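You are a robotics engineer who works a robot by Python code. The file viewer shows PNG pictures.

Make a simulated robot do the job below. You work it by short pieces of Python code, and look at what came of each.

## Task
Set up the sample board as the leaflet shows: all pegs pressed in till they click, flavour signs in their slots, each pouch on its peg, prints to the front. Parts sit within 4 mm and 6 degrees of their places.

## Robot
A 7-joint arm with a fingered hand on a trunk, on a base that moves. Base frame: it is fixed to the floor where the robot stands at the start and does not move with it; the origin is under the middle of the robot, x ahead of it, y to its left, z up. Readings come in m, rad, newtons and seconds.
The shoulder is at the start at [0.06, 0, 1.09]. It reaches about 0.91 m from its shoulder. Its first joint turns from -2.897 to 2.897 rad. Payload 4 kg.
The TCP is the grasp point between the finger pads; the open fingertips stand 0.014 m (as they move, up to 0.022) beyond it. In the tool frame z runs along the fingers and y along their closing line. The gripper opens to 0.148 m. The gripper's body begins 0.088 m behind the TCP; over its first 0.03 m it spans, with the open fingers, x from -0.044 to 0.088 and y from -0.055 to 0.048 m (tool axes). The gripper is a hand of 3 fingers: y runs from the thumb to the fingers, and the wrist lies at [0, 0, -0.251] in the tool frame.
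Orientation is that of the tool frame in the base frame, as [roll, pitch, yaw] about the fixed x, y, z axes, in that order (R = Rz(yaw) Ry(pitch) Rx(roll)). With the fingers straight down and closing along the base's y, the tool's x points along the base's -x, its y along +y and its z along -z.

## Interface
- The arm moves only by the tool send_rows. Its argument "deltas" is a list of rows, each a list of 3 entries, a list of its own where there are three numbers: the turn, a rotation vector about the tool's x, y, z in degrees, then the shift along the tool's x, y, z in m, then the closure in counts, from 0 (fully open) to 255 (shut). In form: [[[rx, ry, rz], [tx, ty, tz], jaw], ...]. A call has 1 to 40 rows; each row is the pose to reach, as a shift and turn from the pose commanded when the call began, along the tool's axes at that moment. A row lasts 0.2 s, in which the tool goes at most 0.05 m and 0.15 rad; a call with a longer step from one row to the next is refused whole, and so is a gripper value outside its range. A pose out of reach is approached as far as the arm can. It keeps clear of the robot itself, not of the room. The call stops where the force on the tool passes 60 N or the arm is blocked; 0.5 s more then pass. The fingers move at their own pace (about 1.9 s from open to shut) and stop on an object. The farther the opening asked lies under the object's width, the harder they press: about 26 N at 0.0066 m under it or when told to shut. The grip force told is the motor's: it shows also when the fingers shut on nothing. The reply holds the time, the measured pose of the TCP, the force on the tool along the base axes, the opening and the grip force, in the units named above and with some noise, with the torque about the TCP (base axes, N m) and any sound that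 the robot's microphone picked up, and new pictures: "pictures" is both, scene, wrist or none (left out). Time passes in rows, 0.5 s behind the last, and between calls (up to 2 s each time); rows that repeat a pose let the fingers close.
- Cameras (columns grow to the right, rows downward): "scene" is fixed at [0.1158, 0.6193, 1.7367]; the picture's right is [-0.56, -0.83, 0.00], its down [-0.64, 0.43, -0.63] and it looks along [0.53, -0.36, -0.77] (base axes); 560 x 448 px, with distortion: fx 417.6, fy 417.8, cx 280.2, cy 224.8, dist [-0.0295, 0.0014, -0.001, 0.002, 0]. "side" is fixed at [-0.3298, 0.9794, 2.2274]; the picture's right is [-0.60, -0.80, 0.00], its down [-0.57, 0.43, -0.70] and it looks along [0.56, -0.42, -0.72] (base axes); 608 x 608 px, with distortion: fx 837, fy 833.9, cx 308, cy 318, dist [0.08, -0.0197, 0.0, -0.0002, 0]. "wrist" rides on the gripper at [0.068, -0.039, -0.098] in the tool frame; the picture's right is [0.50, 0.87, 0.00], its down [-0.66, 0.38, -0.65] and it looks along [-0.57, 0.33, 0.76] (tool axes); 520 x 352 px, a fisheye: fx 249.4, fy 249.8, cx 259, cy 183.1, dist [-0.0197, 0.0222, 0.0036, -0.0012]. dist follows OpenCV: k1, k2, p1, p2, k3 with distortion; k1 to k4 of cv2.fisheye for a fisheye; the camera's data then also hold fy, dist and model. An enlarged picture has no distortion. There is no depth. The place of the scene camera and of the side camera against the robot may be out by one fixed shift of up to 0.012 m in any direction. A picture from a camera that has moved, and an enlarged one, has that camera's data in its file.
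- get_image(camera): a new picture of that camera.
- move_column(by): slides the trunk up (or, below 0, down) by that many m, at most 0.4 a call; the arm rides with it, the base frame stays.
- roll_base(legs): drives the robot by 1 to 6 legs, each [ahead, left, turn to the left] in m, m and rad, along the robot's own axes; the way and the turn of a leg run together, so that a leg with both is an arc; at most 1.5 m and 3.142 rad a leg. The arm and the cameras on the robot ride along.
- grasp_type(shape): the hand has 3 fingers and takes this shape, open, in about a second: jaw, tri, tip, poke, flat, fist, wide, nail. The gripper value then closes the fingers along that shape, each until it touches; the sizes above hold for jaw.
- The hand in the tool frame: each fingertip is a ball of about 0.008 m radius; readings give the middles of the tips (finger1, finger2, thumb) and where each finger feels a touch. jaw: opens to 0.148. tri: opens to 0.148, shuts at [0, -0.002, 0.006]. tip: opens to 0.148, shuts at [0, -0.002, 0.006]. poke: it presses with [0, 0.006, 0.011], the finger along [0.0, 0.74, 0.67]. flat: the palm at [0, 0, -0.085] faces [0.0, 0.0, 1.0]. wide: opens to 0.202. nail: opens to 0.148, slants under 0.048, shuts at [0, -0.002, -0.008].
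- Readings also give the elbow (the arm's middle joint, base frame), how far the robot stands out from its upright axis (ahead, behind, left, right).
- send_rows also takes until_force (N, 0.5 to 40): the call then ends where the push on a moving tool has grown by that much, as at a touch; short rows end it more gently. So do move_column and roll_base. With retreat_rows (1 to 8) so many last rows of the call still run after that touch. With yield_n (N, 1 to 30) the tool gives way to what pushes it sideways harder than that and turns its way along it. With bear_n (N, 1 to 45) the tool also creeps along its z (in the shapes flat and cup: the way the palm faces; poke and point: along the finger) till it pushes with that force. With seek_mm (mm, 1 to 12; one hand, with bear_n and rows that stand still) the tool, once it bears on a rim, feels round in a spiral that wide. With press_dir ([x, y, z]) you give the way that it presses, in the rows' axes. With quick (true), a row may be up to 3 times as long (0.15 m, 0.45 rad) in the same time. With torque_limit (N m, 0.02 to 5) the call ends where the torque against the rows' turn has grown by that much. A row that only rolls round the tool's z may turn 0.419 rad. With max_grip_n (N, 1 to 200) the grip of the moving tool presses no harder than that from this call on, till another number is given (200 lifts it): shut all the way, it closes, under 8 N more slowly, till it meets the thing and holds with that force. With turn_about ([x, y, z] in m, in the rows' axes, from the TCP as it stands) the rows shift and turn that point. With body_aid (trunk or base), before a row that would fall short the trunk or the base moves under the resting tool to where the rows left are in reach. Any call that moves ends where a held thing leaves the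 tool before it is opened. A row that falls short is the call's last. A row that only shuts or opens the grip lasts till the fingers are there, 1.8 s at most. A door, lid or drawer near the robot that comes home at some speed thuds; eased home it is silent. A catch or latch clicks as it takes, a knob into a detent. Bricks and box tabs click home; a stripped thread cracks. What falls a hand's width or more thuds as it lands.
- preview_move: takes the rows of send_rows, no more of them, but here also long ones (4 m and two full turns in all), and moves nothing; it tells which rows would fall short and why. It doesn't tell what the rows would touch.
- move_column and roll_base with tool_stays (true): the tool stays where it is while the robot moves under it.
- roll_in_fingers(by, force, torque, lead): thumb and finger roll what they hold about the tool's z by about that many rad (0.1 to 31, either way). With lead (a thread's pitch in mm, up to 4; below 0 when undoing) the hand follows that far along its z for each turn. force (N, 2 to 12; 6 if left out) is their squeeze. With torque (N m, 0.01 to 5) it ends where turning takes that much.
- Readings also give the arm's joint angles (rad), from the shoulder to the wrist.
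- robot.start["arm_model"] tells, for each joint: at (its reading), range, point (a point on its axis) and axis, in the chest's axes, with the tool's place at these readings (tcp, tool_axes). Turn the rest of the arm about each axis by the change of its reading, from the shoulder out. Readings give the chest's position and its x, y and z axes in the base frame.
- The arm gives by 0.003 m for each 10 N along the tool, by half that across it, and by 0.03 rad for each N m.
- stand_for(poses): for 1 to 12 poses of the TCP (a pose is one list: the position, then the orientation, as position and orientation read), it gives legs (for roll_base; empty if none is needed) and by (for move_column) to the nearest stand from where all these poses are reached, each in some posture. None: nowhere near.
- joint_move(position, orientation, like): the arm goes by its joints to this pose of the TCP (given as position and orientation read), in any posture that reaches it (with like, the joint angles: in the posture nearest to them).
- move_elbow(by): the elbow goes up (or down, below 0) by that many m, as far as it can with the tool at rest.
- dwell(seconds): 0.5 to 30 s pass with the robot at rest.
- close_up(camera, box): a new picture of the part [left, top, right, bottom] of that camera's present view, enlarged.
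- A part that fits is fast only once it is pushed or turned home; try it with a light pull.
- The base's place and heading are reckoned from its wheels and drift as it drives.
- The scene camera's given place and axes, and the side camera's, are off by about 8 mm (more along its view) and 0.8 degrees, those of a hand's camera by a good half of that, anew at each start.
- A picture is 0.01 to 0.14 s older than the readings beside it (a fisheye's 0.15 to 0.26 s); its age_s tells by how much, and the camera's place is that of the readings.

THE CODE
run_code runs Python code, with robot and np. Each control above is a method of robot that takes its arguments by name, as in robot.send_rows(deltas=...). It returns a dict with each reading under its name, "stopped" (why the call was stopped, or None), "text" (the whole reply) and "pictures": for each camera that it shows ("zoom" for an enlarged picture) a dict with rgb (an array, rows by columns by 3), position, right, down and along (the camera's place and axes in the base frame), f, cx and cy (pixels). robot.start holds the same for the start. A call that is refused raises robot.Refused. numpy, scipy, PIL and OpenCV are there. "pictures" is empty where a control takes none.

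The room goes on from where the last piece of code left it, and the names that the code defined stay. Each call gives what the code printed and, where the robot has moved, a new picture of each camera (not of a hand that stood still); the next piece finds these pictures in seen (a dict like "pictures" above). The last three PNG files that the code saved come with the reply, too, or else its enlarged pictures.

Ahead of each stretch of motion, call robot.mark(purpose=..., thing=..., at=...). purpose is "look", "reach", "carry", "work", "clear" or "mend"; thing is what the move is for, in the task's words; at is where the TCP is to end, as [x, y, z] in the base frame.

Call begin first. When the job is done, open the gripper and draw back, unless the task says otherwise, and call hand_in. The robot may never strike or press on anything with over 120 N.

Request:
begin()

```text
The code runs in /workdir/runs/start0.
t: 0.0
position: [0.3935, -0.0496, 1.2331]
orientation: [-3.141, 0.0, -3.139]
ft_force: [0.6, 0.5, 0.2]
wrist_torque: [-0.03, 0.03, 0.0]
grip_width: 0.1477
finger_force: 0.0
shape: jaw
fingertips: [[0.0703, 0.0408, 0.0057], [-0.0705, 0.0413, 0.006], [0.0001, -0.0821, 0.0065]]
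joint angles: [-0.182, -0.065, -0.307, 1.571, -0.019, 1.632, -1.698]
elbow: [0.0724, -0.011, 1.4294]
trunk travel left (down, up): [-0.525, 0.065]
robot x, y, heading: [0.0007, -0.0025, 0.0]
stands out: [0.475, 0.285, 0.336, 0.261]
chest position: [0.0009, -0.0004, 1.0914]
chest axes: [[1.0, 0.0, 0.0], [0.0, 1.0, -0.0001], [0.0, 0.0001, 1.0]]
at 0 s; pictures: scene, wrist, side
```

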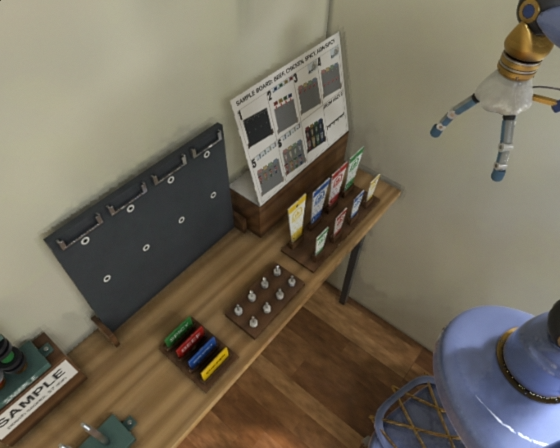

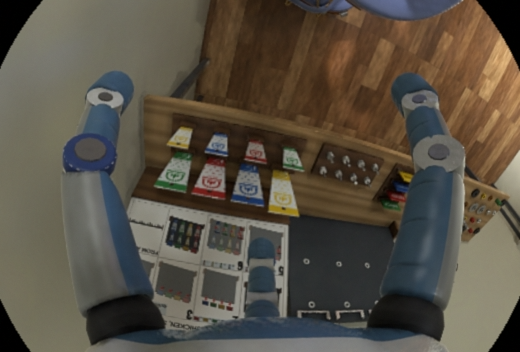

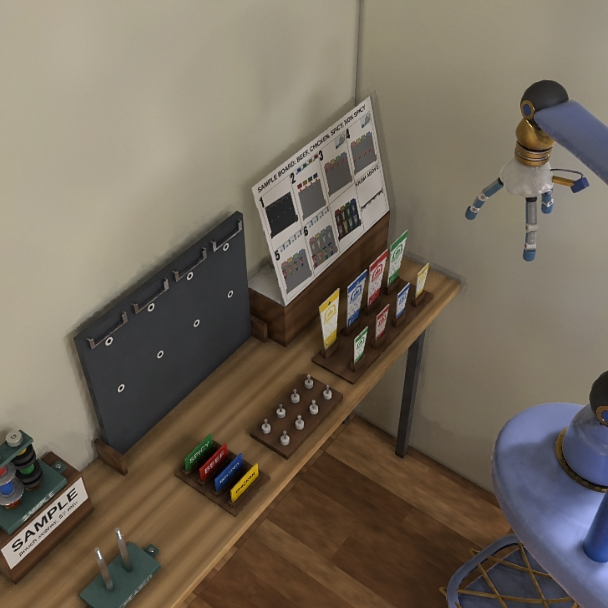

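```python
import numpy as np, cv2, json
from PIL import Image
print(robot.start.keys())
print(robot.start['text'])
print(robot.start['arm_model'])
for k,v in robot.start['pictures'].items():
    print(k,{a:(b if a!='rgb' else b.shape) for a,b in v.items()})
z=robot.close_up(camera='side',box=[245,85,405,310])
print(z['text'])
print({a:(b if a!='rgb' else b.shape) for a,b in z['pictures']['zoom'].items()})
z2=robot.close_up(camera='scene',box=[225,25,360,210])
z3=robot.close_up(camera='wrist',box=[110,190,300,340])
```

```text
dict_keys(['stopped', 'text', 't', 'position', 'orientation', 'ft_force', 'wrist_torque', 'grip_width', 'finger_force', 'shape', 'fingertips', 'joint angles', 'elbow', 'trunk travel left (down, up)', 'robot x, y, heading', 'stands out', 'chest position', 'chest axes', 'pictures', 'arm_model'])
t: 0.0
position: [0.3935, -0.0496, 1.2331]
orientation: [-3.141, 0.0, -3.139]
ft_force: [0.6, 0.5, 0.2]
wrist_torque: [-0.03, 0.03, 0.0]
grip_width: 0.1477
finger_force: 0.0
shape: jaw
fingertips: [[0.0703, 0.0408, 0.0057], [-0.0705, 0.0413, 0.006], [0.0001, -0.0821, 0.0065]]
joint angles: [-0.182, -0.065, -0.307, 1.571, -0.019, 1.632, -1.698]
elbow: [0.0724, -0.011, 1.4294]
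trunk travel left (down, up): [-0.525, 0.065]
robot x, y, heading: [0.0007, -0.0025, 0.0]
stands out: [0.475, 0.285, 0.336, 0.261]
chest position: [0.0009, -0.0004, 1.0914]
chest axes: [[1.0, 0.0, 0.0], [0.0, 1.0, -0.0001], [0.0, 0.0001, 1.0]]
{'at': [-0.18082, -0.0644, -0.30735, 1.57097, -0.01955, 1.63188, -1.69786], 'range': [[-2.86234, 2.86234], [-1.46608, 2.05949], [-2.56563, 2.56563], [0.03491, 2.56563], [-2.86234, 2.86234], [-2.00713, 2.00713], [-3.00197, 3.00197]], 'point': [[0.06, -0.0001, -0.1617], [0.06, -0.0001, 0.0002], [0.0536, -0.0012, 0.101], [0.0748, -0.0086, 0.3383], [0.175, -0.0221, 0.3811], [0.3927, -0.0499, 0.3946], [0.3927, -0.0499, 0.3246]], 'axis': [[0.0, 0.0001, -1.0], [-0.1799, 0.9837, 0.0001], [-0.0633, -0.0116, 0.9979], [0.1255, 0.9919, 0.0195], [0.9901, -0.1265, 0.0612], [0.1267, 0.9919, 0.0], [0.0, 0.0, -1.0]], 'slides': [False, False, False, False, False, False, False], 'tcp': [0.3927, -0.0499, 0.1439], 'tool_axes': [[-1.0, 0.0001, 0.0], [0.0001, 1.0, 0.0], [0.0, 0.0, -1.0]]}
scene {'position': array([0.1158, 0.6193, 1.7367]), 'right': array([-0.5605, -0.8282,  0.    ]), 'down': array([-0.6399,  0.4331, -0.6348]), 'along': array([ 0.5257, -0.3558, -0.7727]), 'f': 417.6, 'cx': 280.2, 'cy': 224.8, 'fy': 417.8, 'dist': array([-0.0295,  0.0014, -0.001 ,  0.002 ,  0.    ]), 'model': 'radial', 'age_s': 0.106, 'rgb': (448, 560, 3)}
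wrist {'position': array([ 0.3238, -0.0903,  1.3317]), 'right': array([-0.5003,  0.8659,  0.001 ]), 'down': array([0.6546, 0.3774, 0.6551]), 'along': array([ 0.5668,  0.3285, -0.7556]), 'f': 249.4, 'cx': 259.0, 'cy': 183.1, 'fy': 249.8, 'dist': array([-0.0197,  0.0222,  0.0036, -0.0012]), 'model': 'fisheye', 'age_s': 0.202, 'rgb': (352, 520, 3)}
side {'position': array([-0.3298,  0.9794,  2.2274]), 'right': array([-0.6006, -0.7995,  0.    ]), 'down': array([-0.5745,  0.4316, -0.6955]), 'along': array([ 0.556 , -0.4177, -0.7186]), 'f': 837.0, 'cx': 308.0, 'cy': 318.0, 'fy': 833.9, 'dist': array([ 0.08  , -0.0197,  0.    , -0.0002,  0.    ]), 'model': 'radial', 'age_s': 0.129, 'rgb': (608, 608, 3)}
2.71 times; it has an f, cx and cy of its own
{'position': array([-0.3298,  0.9794,  2.2274]), 'right': array([-0.6006, -0.7995,  0.    ]), 'down': array([-0.5745,  0.4316, -0.6955]), 'along': array([ 0.556 , -0.4177, -0.7186]), 'f': 2267.4, 'cx': 257.9, 'cy': 629.6, 'age_s': 0.129, 'rgb': (608, 608, 3)}
at 0 s; pictures: 002_zoom.png, 003_zoom.png, 004_zoom.png
```

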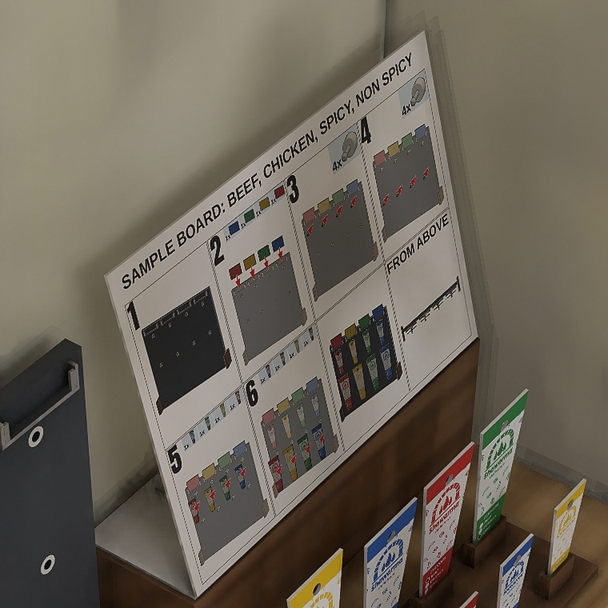

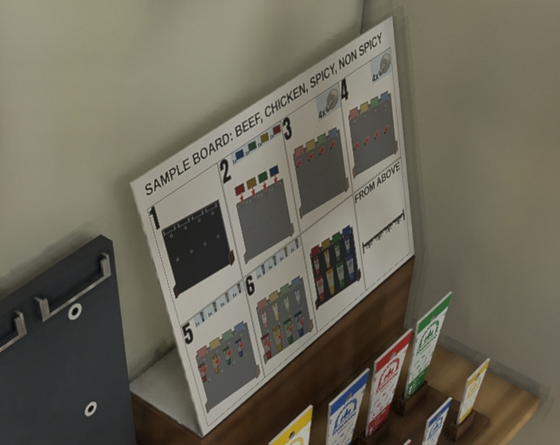

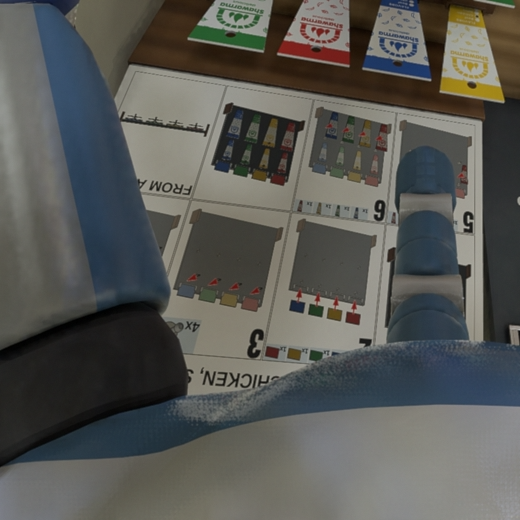

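```python
import os
print(os.listdir('.'))
def zoom(cam,box,name=None,scale=1):
    z=robot.close_up(camera=cam,box=list(box))['pictures']['zoom']
    if name:
        im=Image.fromarray(z['rgb'])
        if scale!=1: im=im.resize((int(im.width*scale),int(im.height*scale)),Image.LANCZOS)
        im.save(name)
    return z
a=zoom('side',[260,140,360,240],'a.png',1.6)
b=zoom('side',[270,190,370,290],'b.png',1.6)
c=zoom('wrist',[150,205,240,265],'c.png',2)
```

```text
['now.json', '.link', '.new', '.mark', '.shown', 'printed.txt', 'pics']
at 0 s; pictures: a.png, b.png, c.png
```

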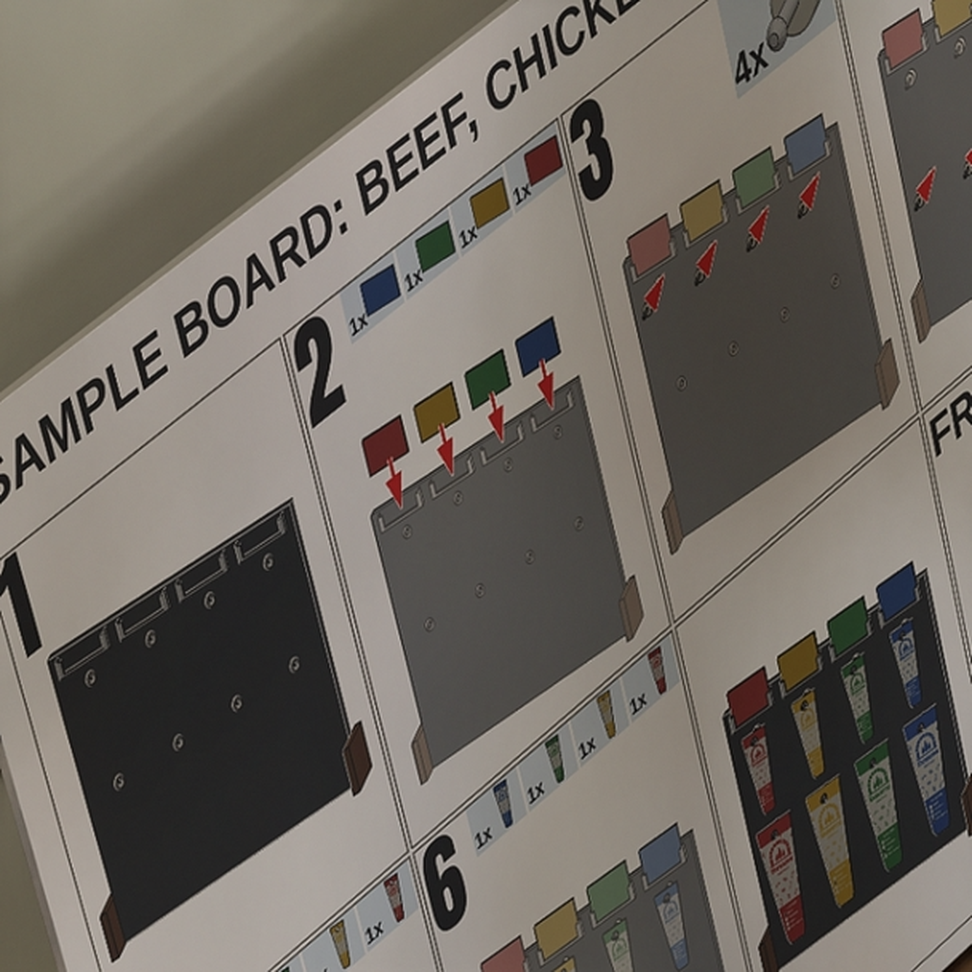

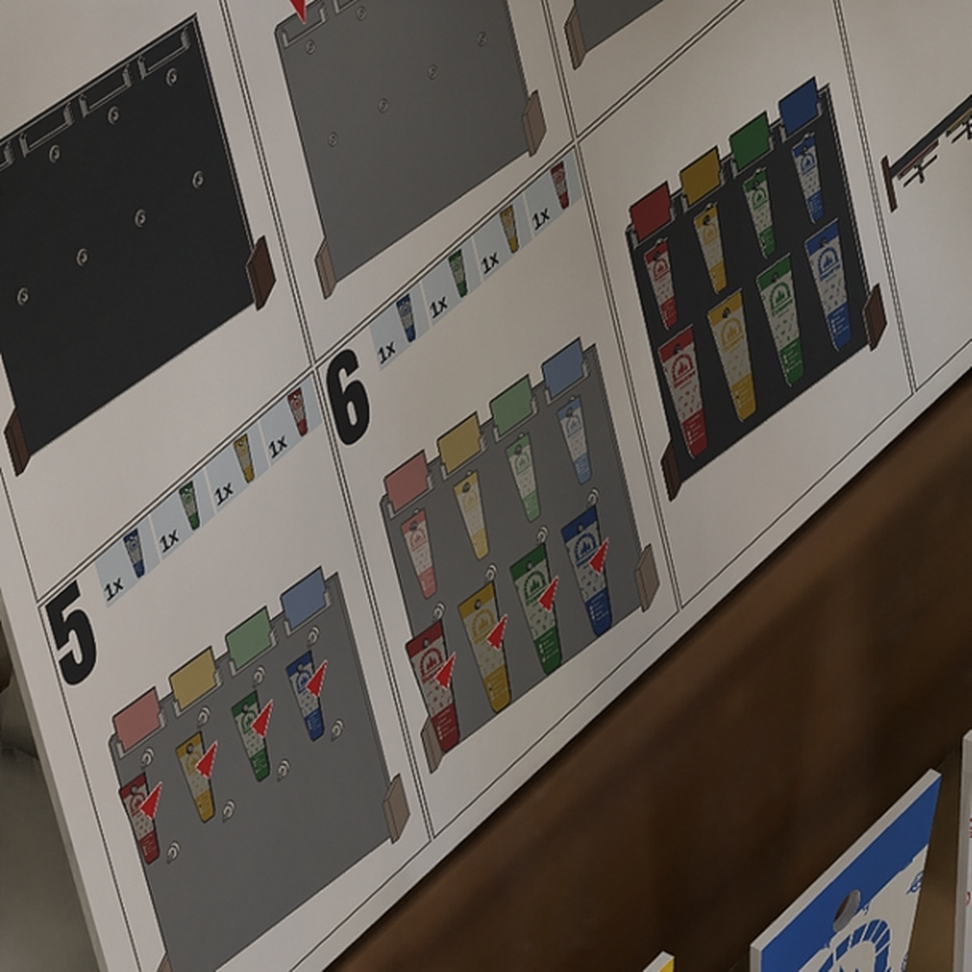

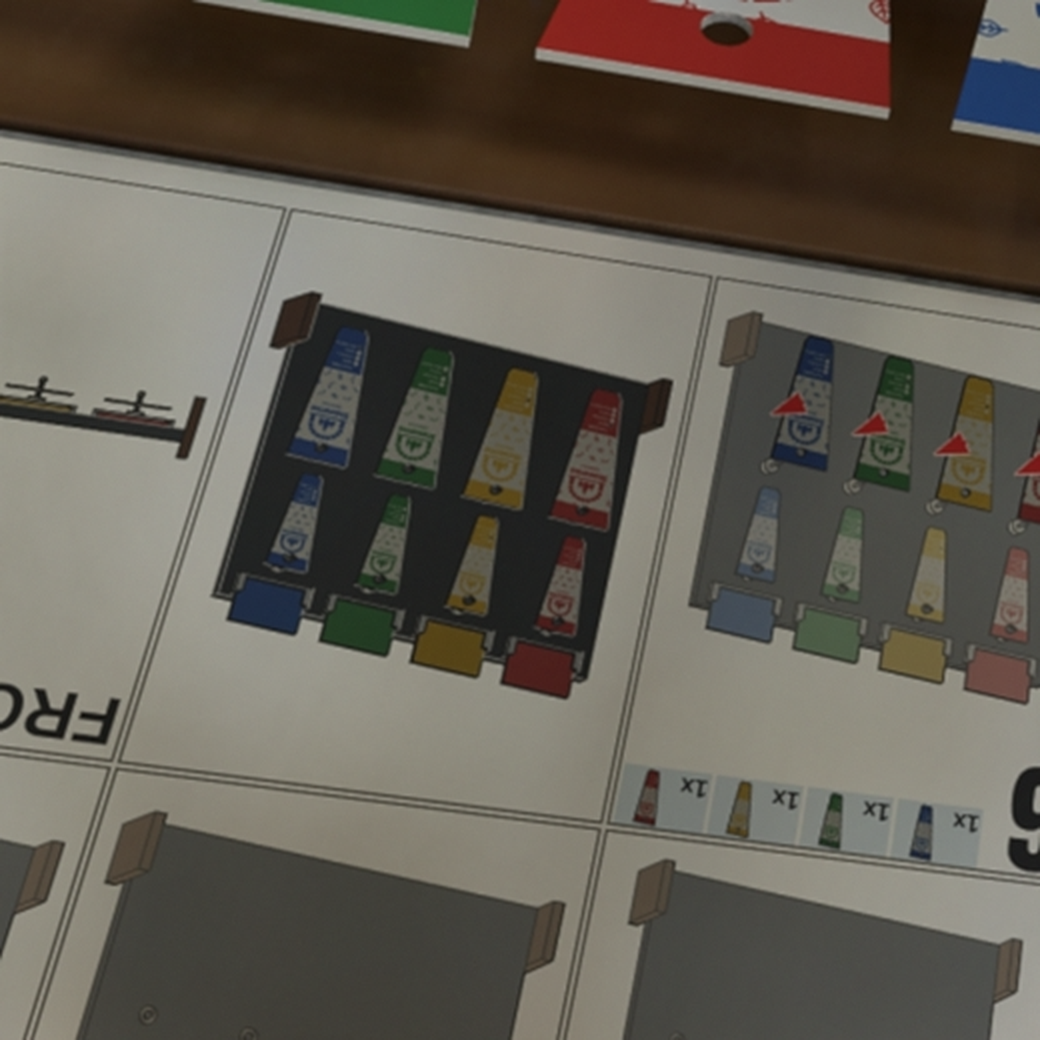

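```python
Z={}
Z['side_signs']=zoom('side',[172,420,274,522],'a.png',1.6)
Z['side_pegs']=zoom('side',[245,362,347,464],'b.png',1.6)
Z['side_pouch']=zoom('side',[295,225,455,385],'c.png',1.6)
```

```text
at 0 s; pictures: a.png, b.png, c.png
```

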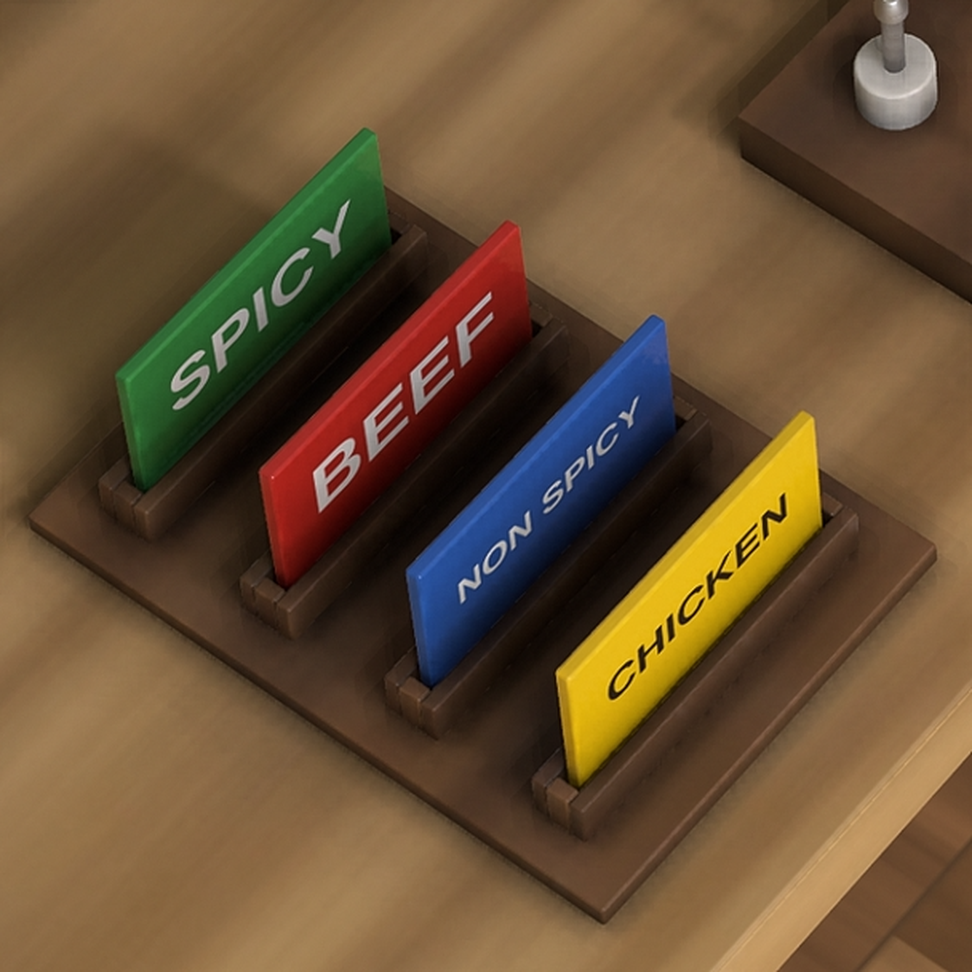

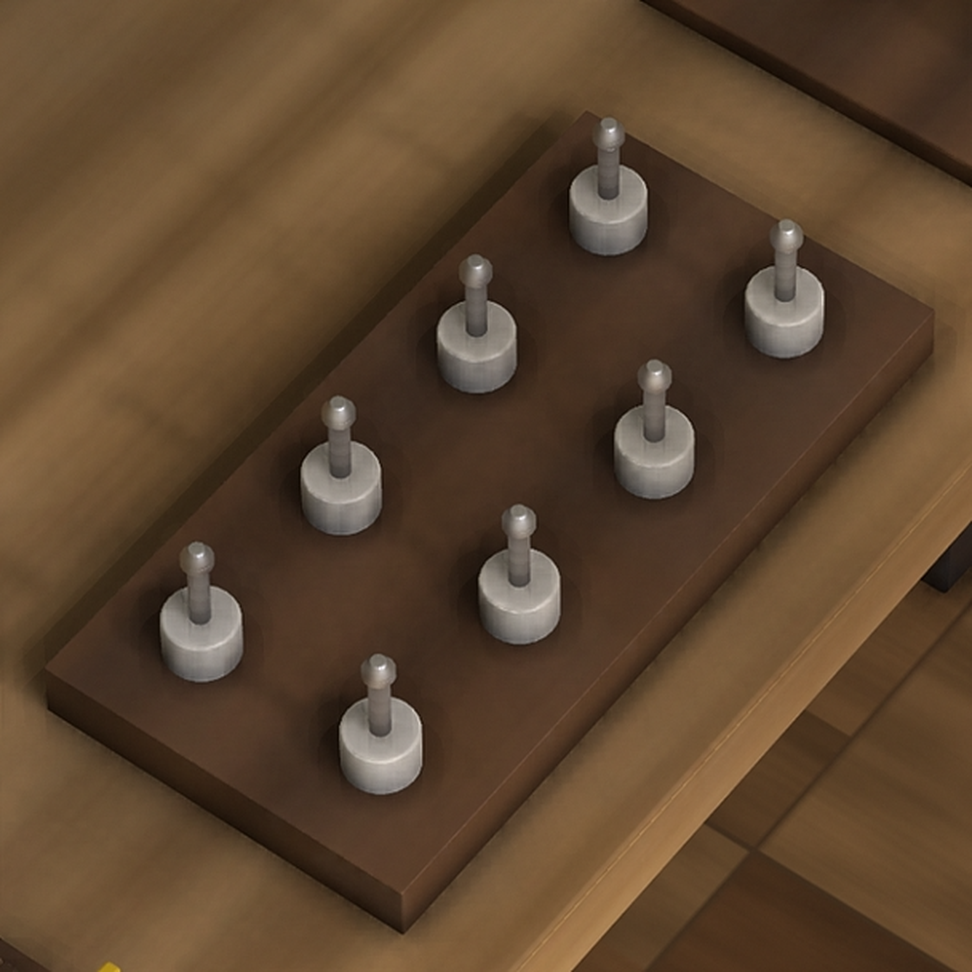

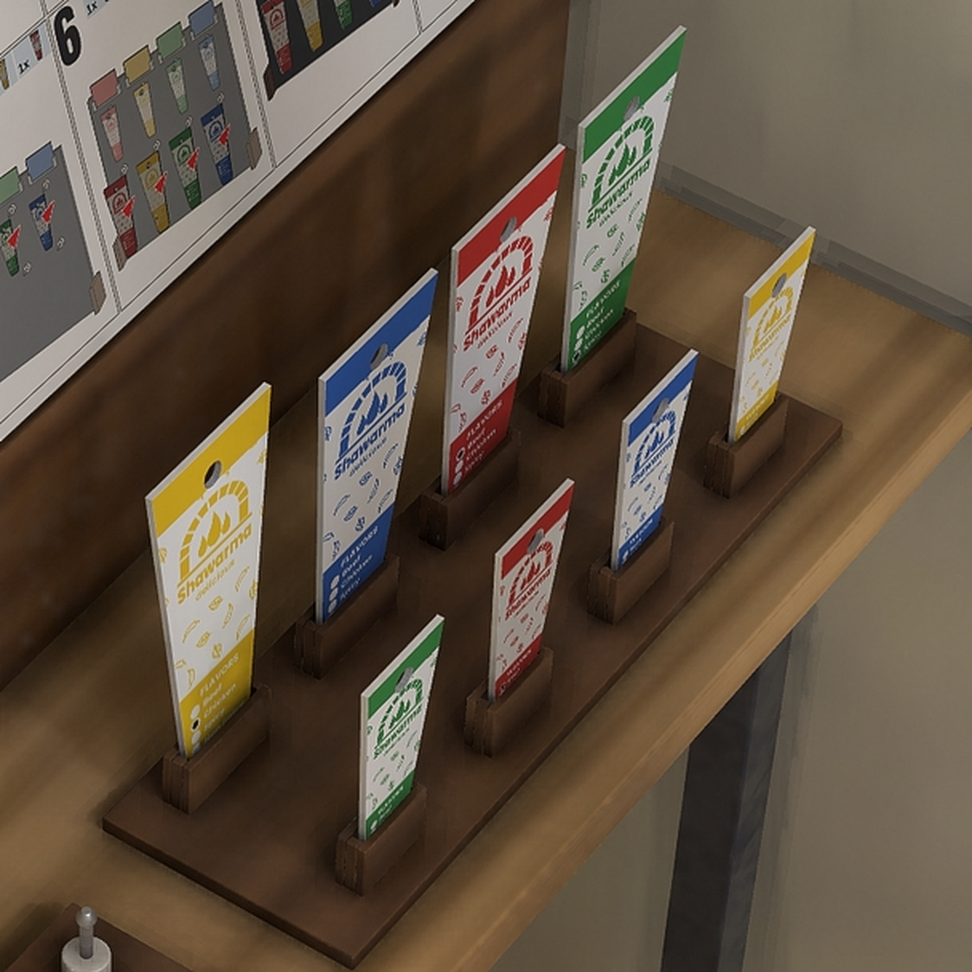

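```python
Z['side_slots1']=zoom('side',[72,270,174,372],'a.png',1.6)
Z['side_slots2']=zoom('side',[155,205,257,307],'b.png',1.6)
Z['side_leaf']=zoom('side',[315,100,395,180],'c.png',1.6)
```

```text
at 0 s; pictures: a.png, b.png, c.png
```

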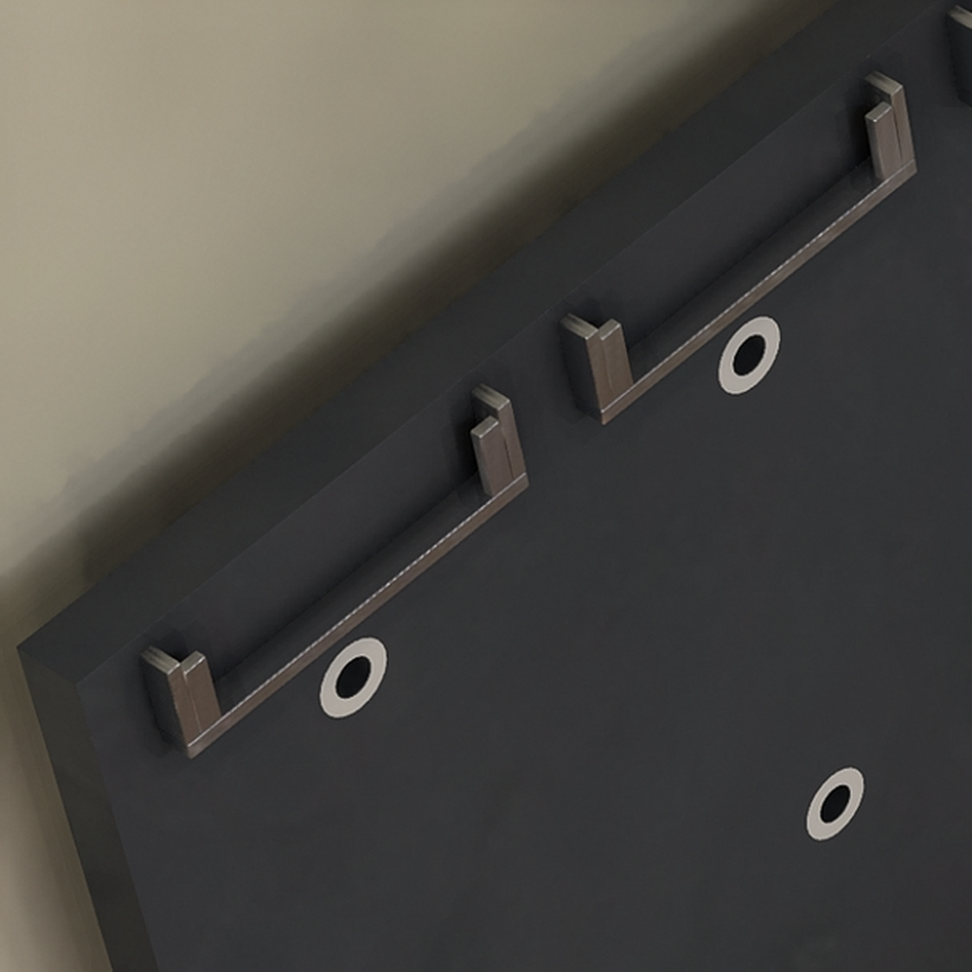

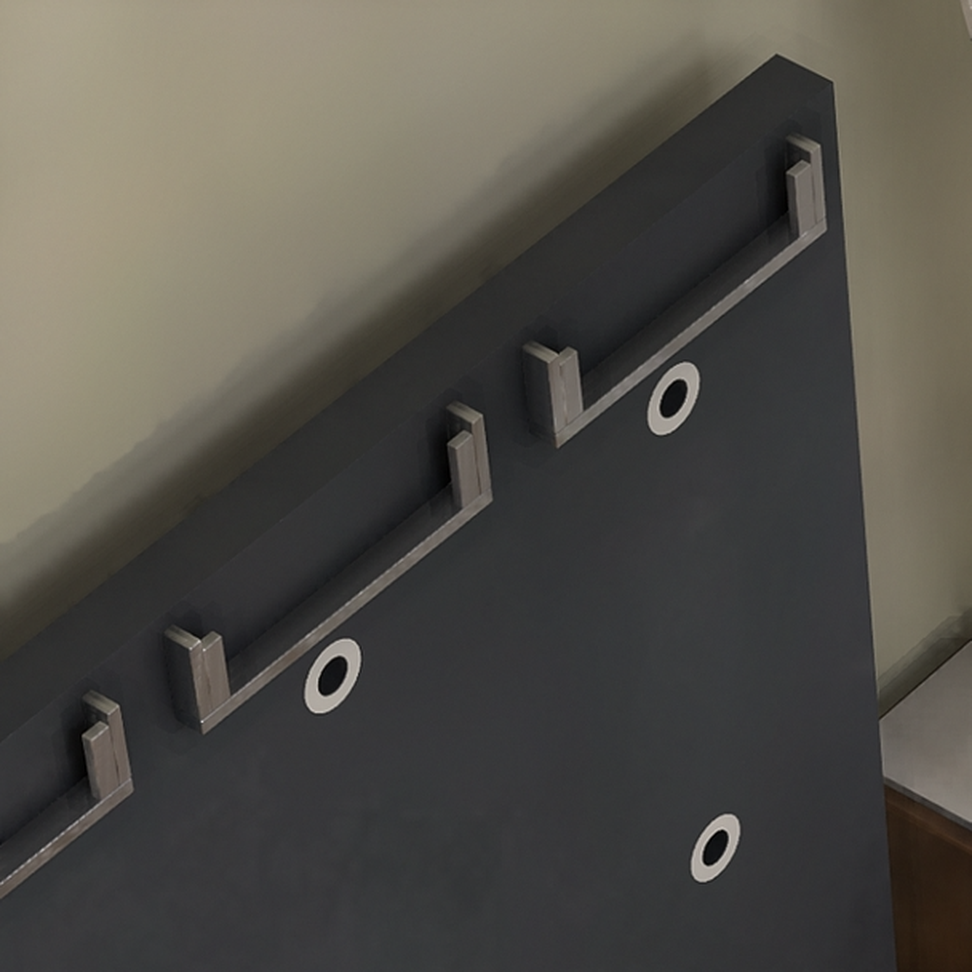

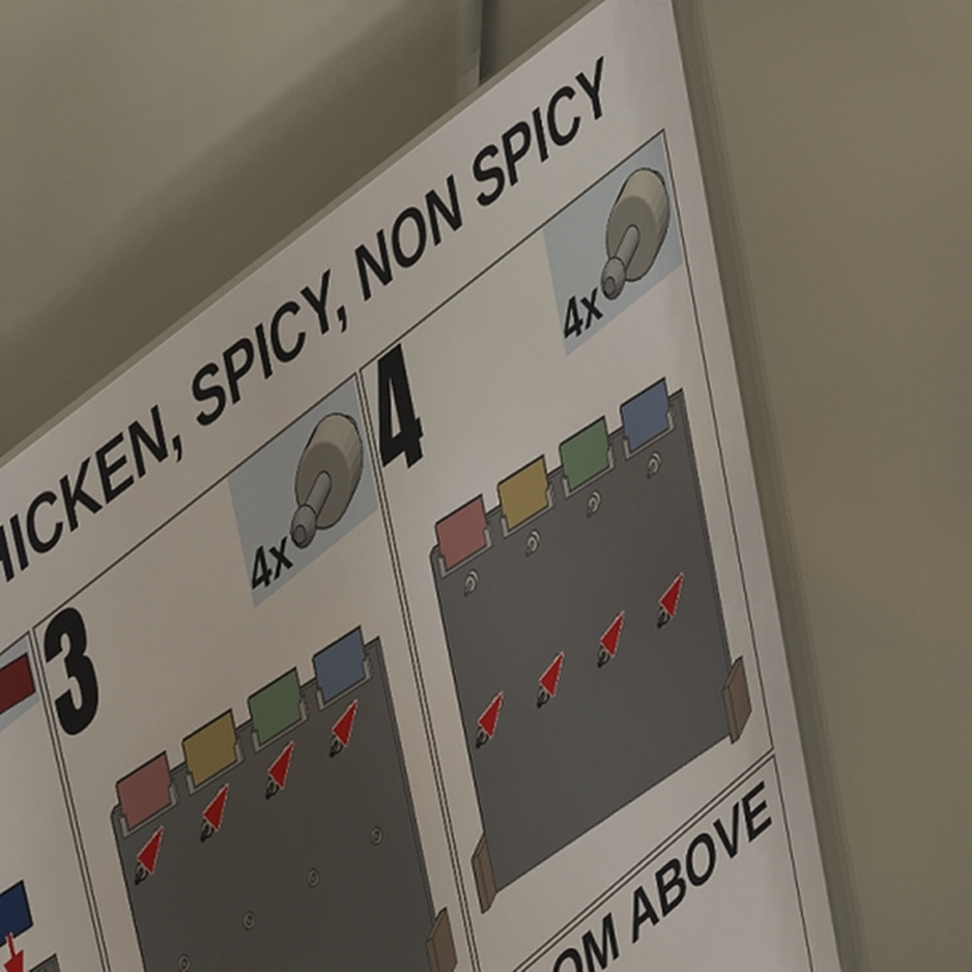

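```python
Z['scene_signs']=zoom('scene',[150,305,254,399],'a.png',1.8)
Z['scene_pegs']=zoom('scene',[215,255,319,345],'b.png',1.8)
Z['scene_pouch']=zoom('scene',[270,135,410,280],'c.png',1.8)
for k in Z: print(k,Z[k]['rgb'].shape,Z[k]['f'],Z[k]['cx'],Z[k]['cy'])
```

```text
side_signs (608, 608, 3) 5003.0 810.2 -610.1
side_pegs (608, 608, 3) 4986.6 375.2 -262.9
side_pouch (608, 608, 3) 3172.4 50.6 353.2
side_slots1 (608, 608, 3) 4982.6 1399.8 285.8
side_slots2 (608, 608, 3) 4978.5 909.2 673.3
side_leaf (608, 608, 3) 6384.6 -53.5 1660.8
scene_signs (445, 560, 3) 1943.7 647.8 -374.1
scene_pegs (445, 560, 3) 2054.7 345.8 -148.7
scene_pouch (445, 560, 3) 1280.4 96.3 275.8
at 0 s; pictures: a.png, b.png, c.png
```

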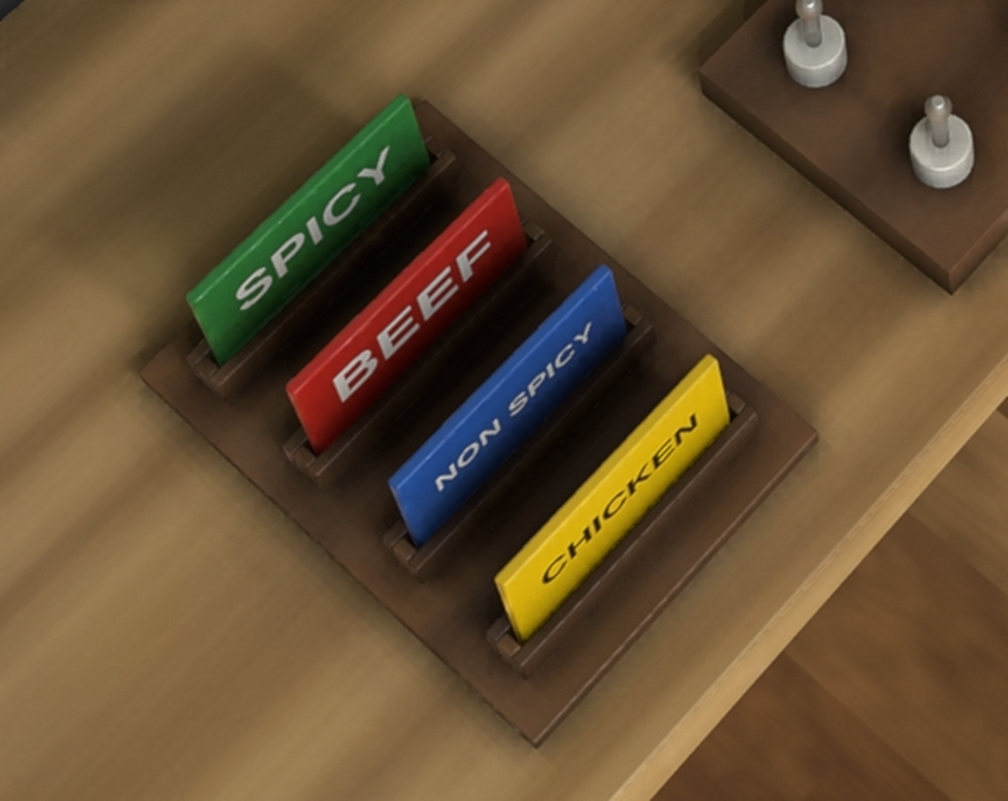

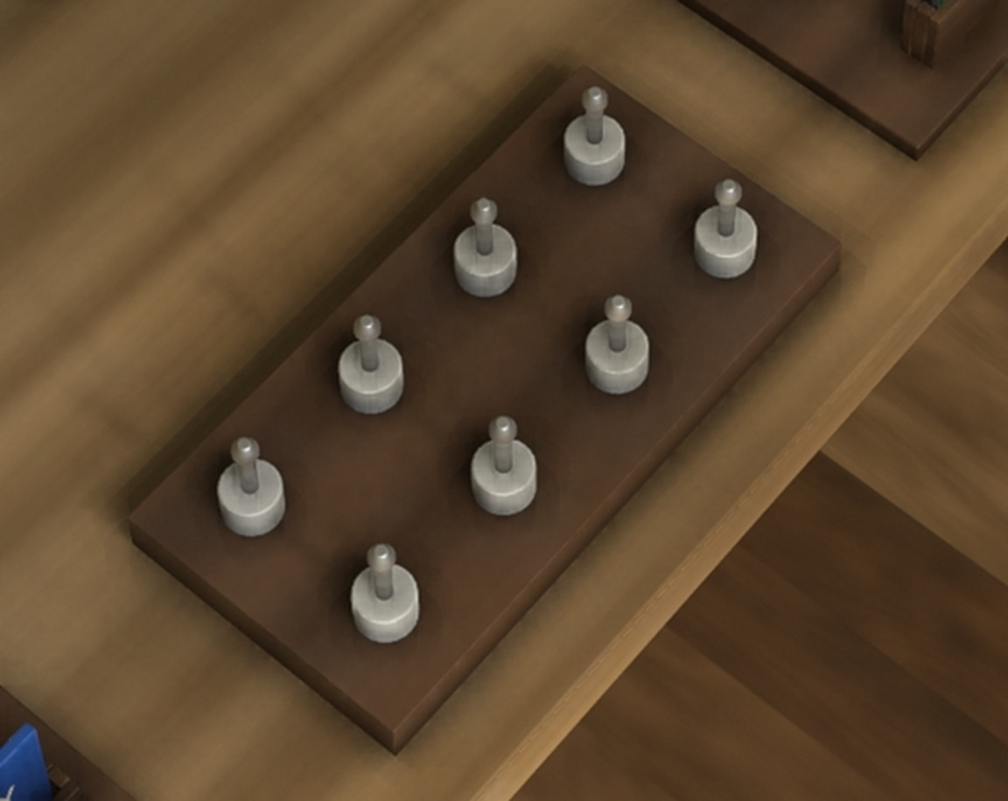

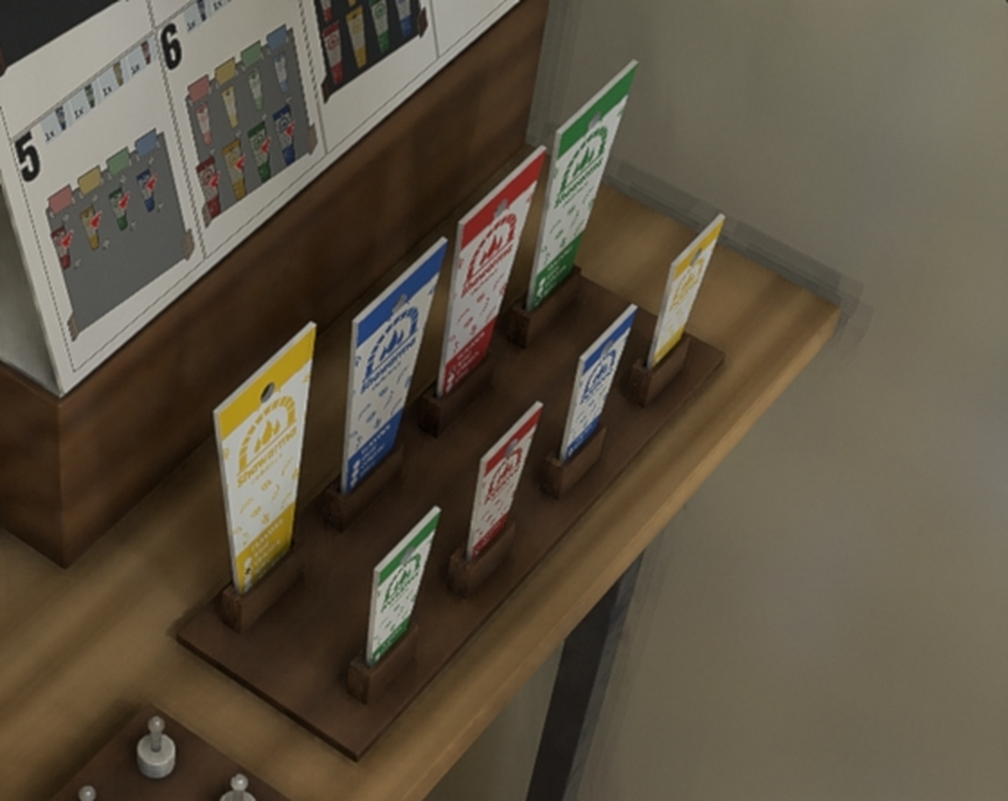

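```python
Z['scene_board']=zoom('scene',[35,115,255,355],'a.png',2)
Z['wrist_pegs']=zoom('wrist',[305,130,415,220],'b.png',2)
Z['wrist_pouch']=zoom('wrist',[145,105,315,225],'c.png',2)
for k in ['scene_board','wrist_pegs','wrist_pouch']: print(k,{a:(b if a!='rgb' else b.shape) for a,b in Z[k].items()})
```

```text
scene_board {'position': array([0.1158, 0.6193, 1.7367]), 'right': array([-0.5605, -0.8282,  0.    ]), 'down': array([-0.6399,  0.4331, -0.6348]), 'along': array([ 0.5257, -0.3558, -0.7727]), 'f': 763.6, 'cx': 528.2, 'cy': 203.1, 'age_s': 0.106, 'rgb': (445, 560, 3)}
wrist_pegs {'position': array([ 0.3238, -0.0903,  1.3317]), 'right': array([-0.5003,  0.8659,  0.001 ]), 'down': array([0.6546, 0.3774, 0.6551]), 'along': array([ 0.5668,  0.3285, -0.7556]), 'f': 940.1, 'cx': -175.6, 'cy': 296.6, 'age_s': 0.202, 'rgb': (520, 520, 3)}
wrist_pouch {'position': array([ 0.3238, -0.0903,  1.3317]), 'right': array([-0.5003,  0.8659,  0.001 ]), 'down': array([0.6546, 0.3774, 0.6551]), 'along': array([ 0.5668,  0.3285, -0.7556]), 'f': 693.2, 'cx': 355.4, 'cy': 317.9, 'age_s': 0.202, 'rgb': (520, 520, 3)}
at 0 s; pictures: a.png, b.png, c.png
```

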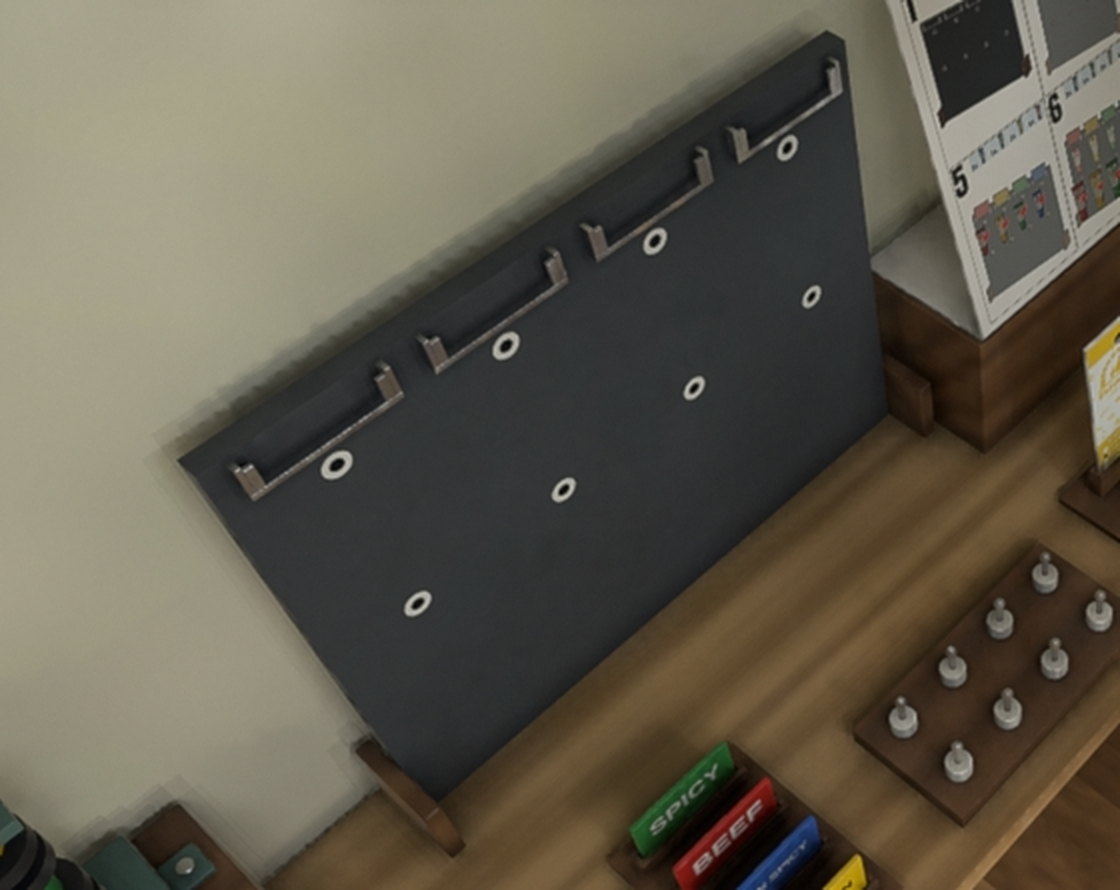

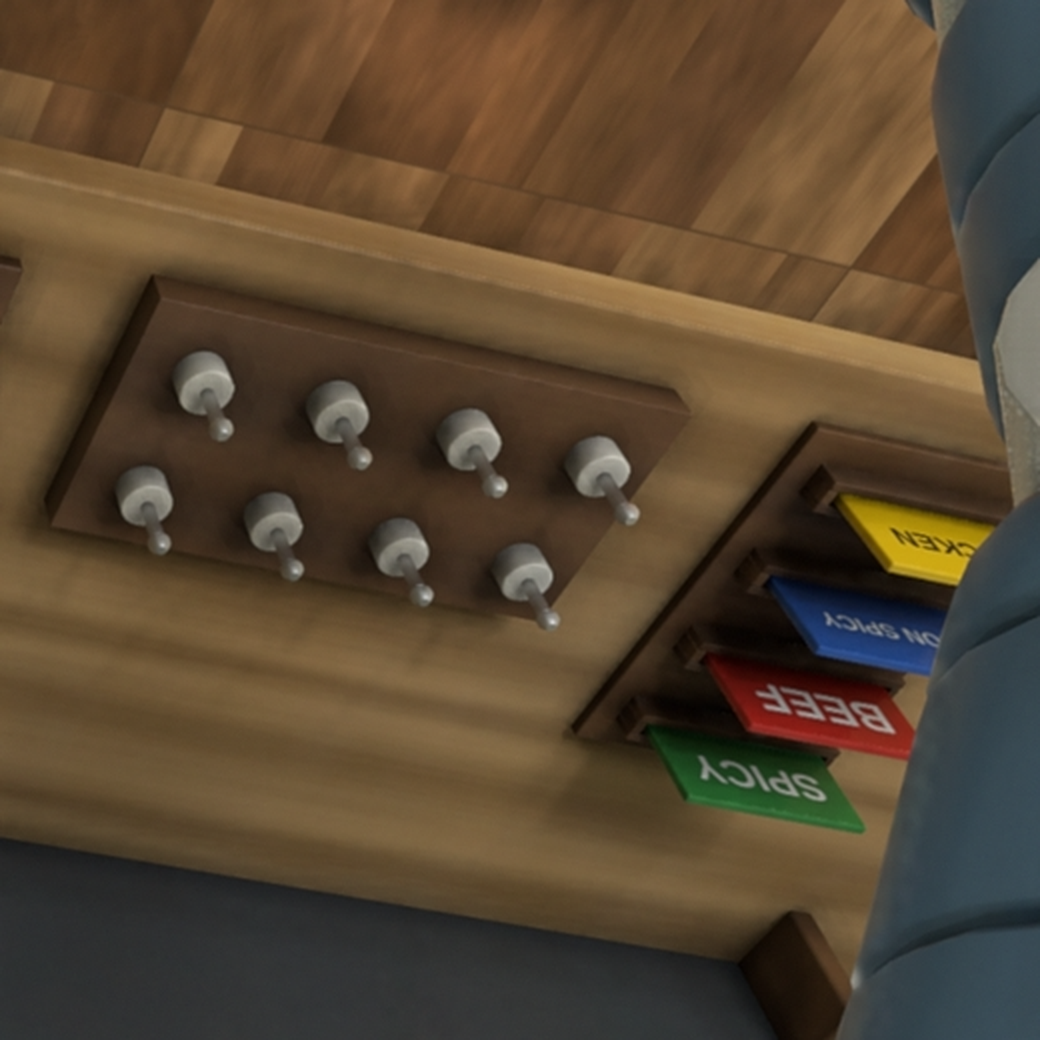

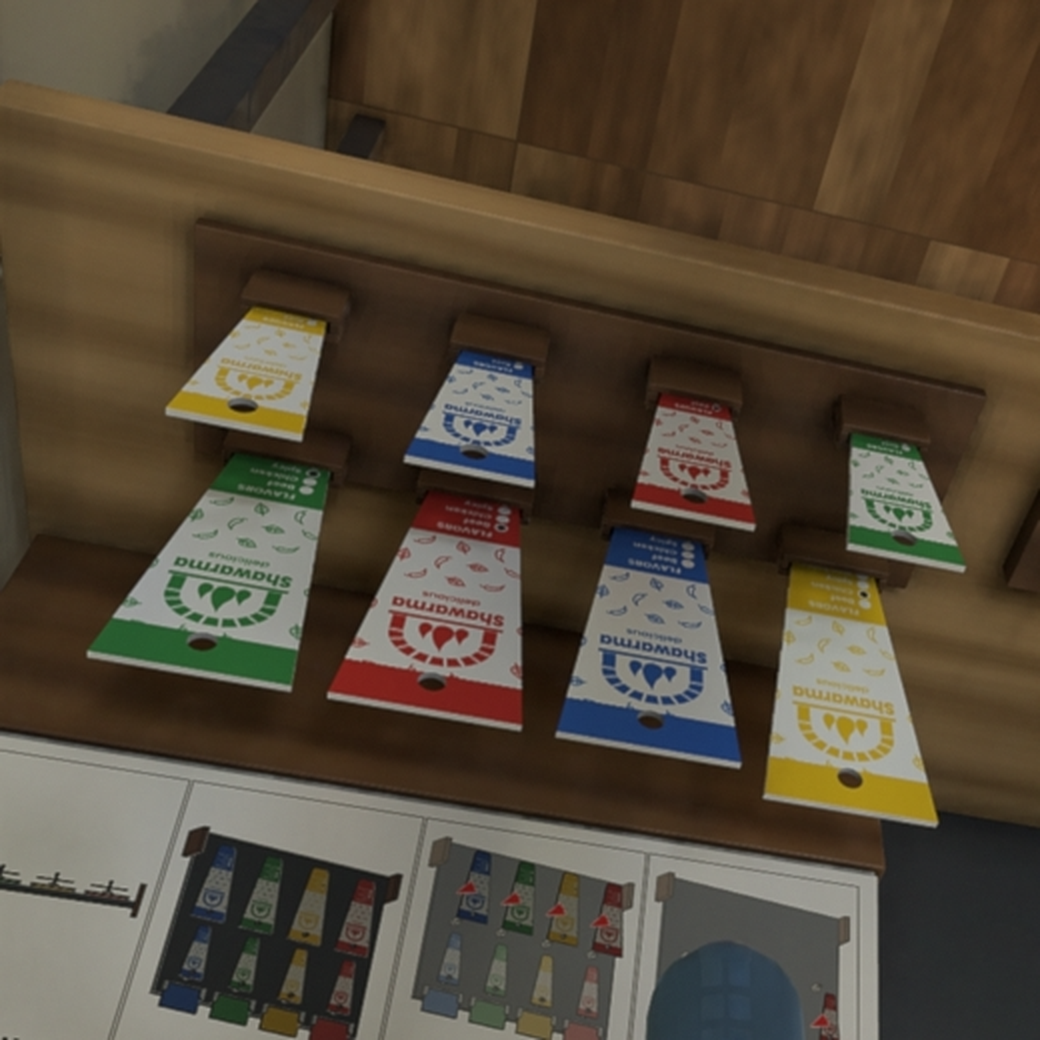

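```python
Z['wrist_board']=zoom('wrist',[283,210,413,340],'a.png',2)
Z['side_hand']=zoom('side',[450,110,608,270],'b.png',1.6)
Z['scene_hand']=zoom('scene',[415,35,560,190],'c.png',1.8)
```

```text
at 0 s; pictures: a.png, b.png, c.png
```

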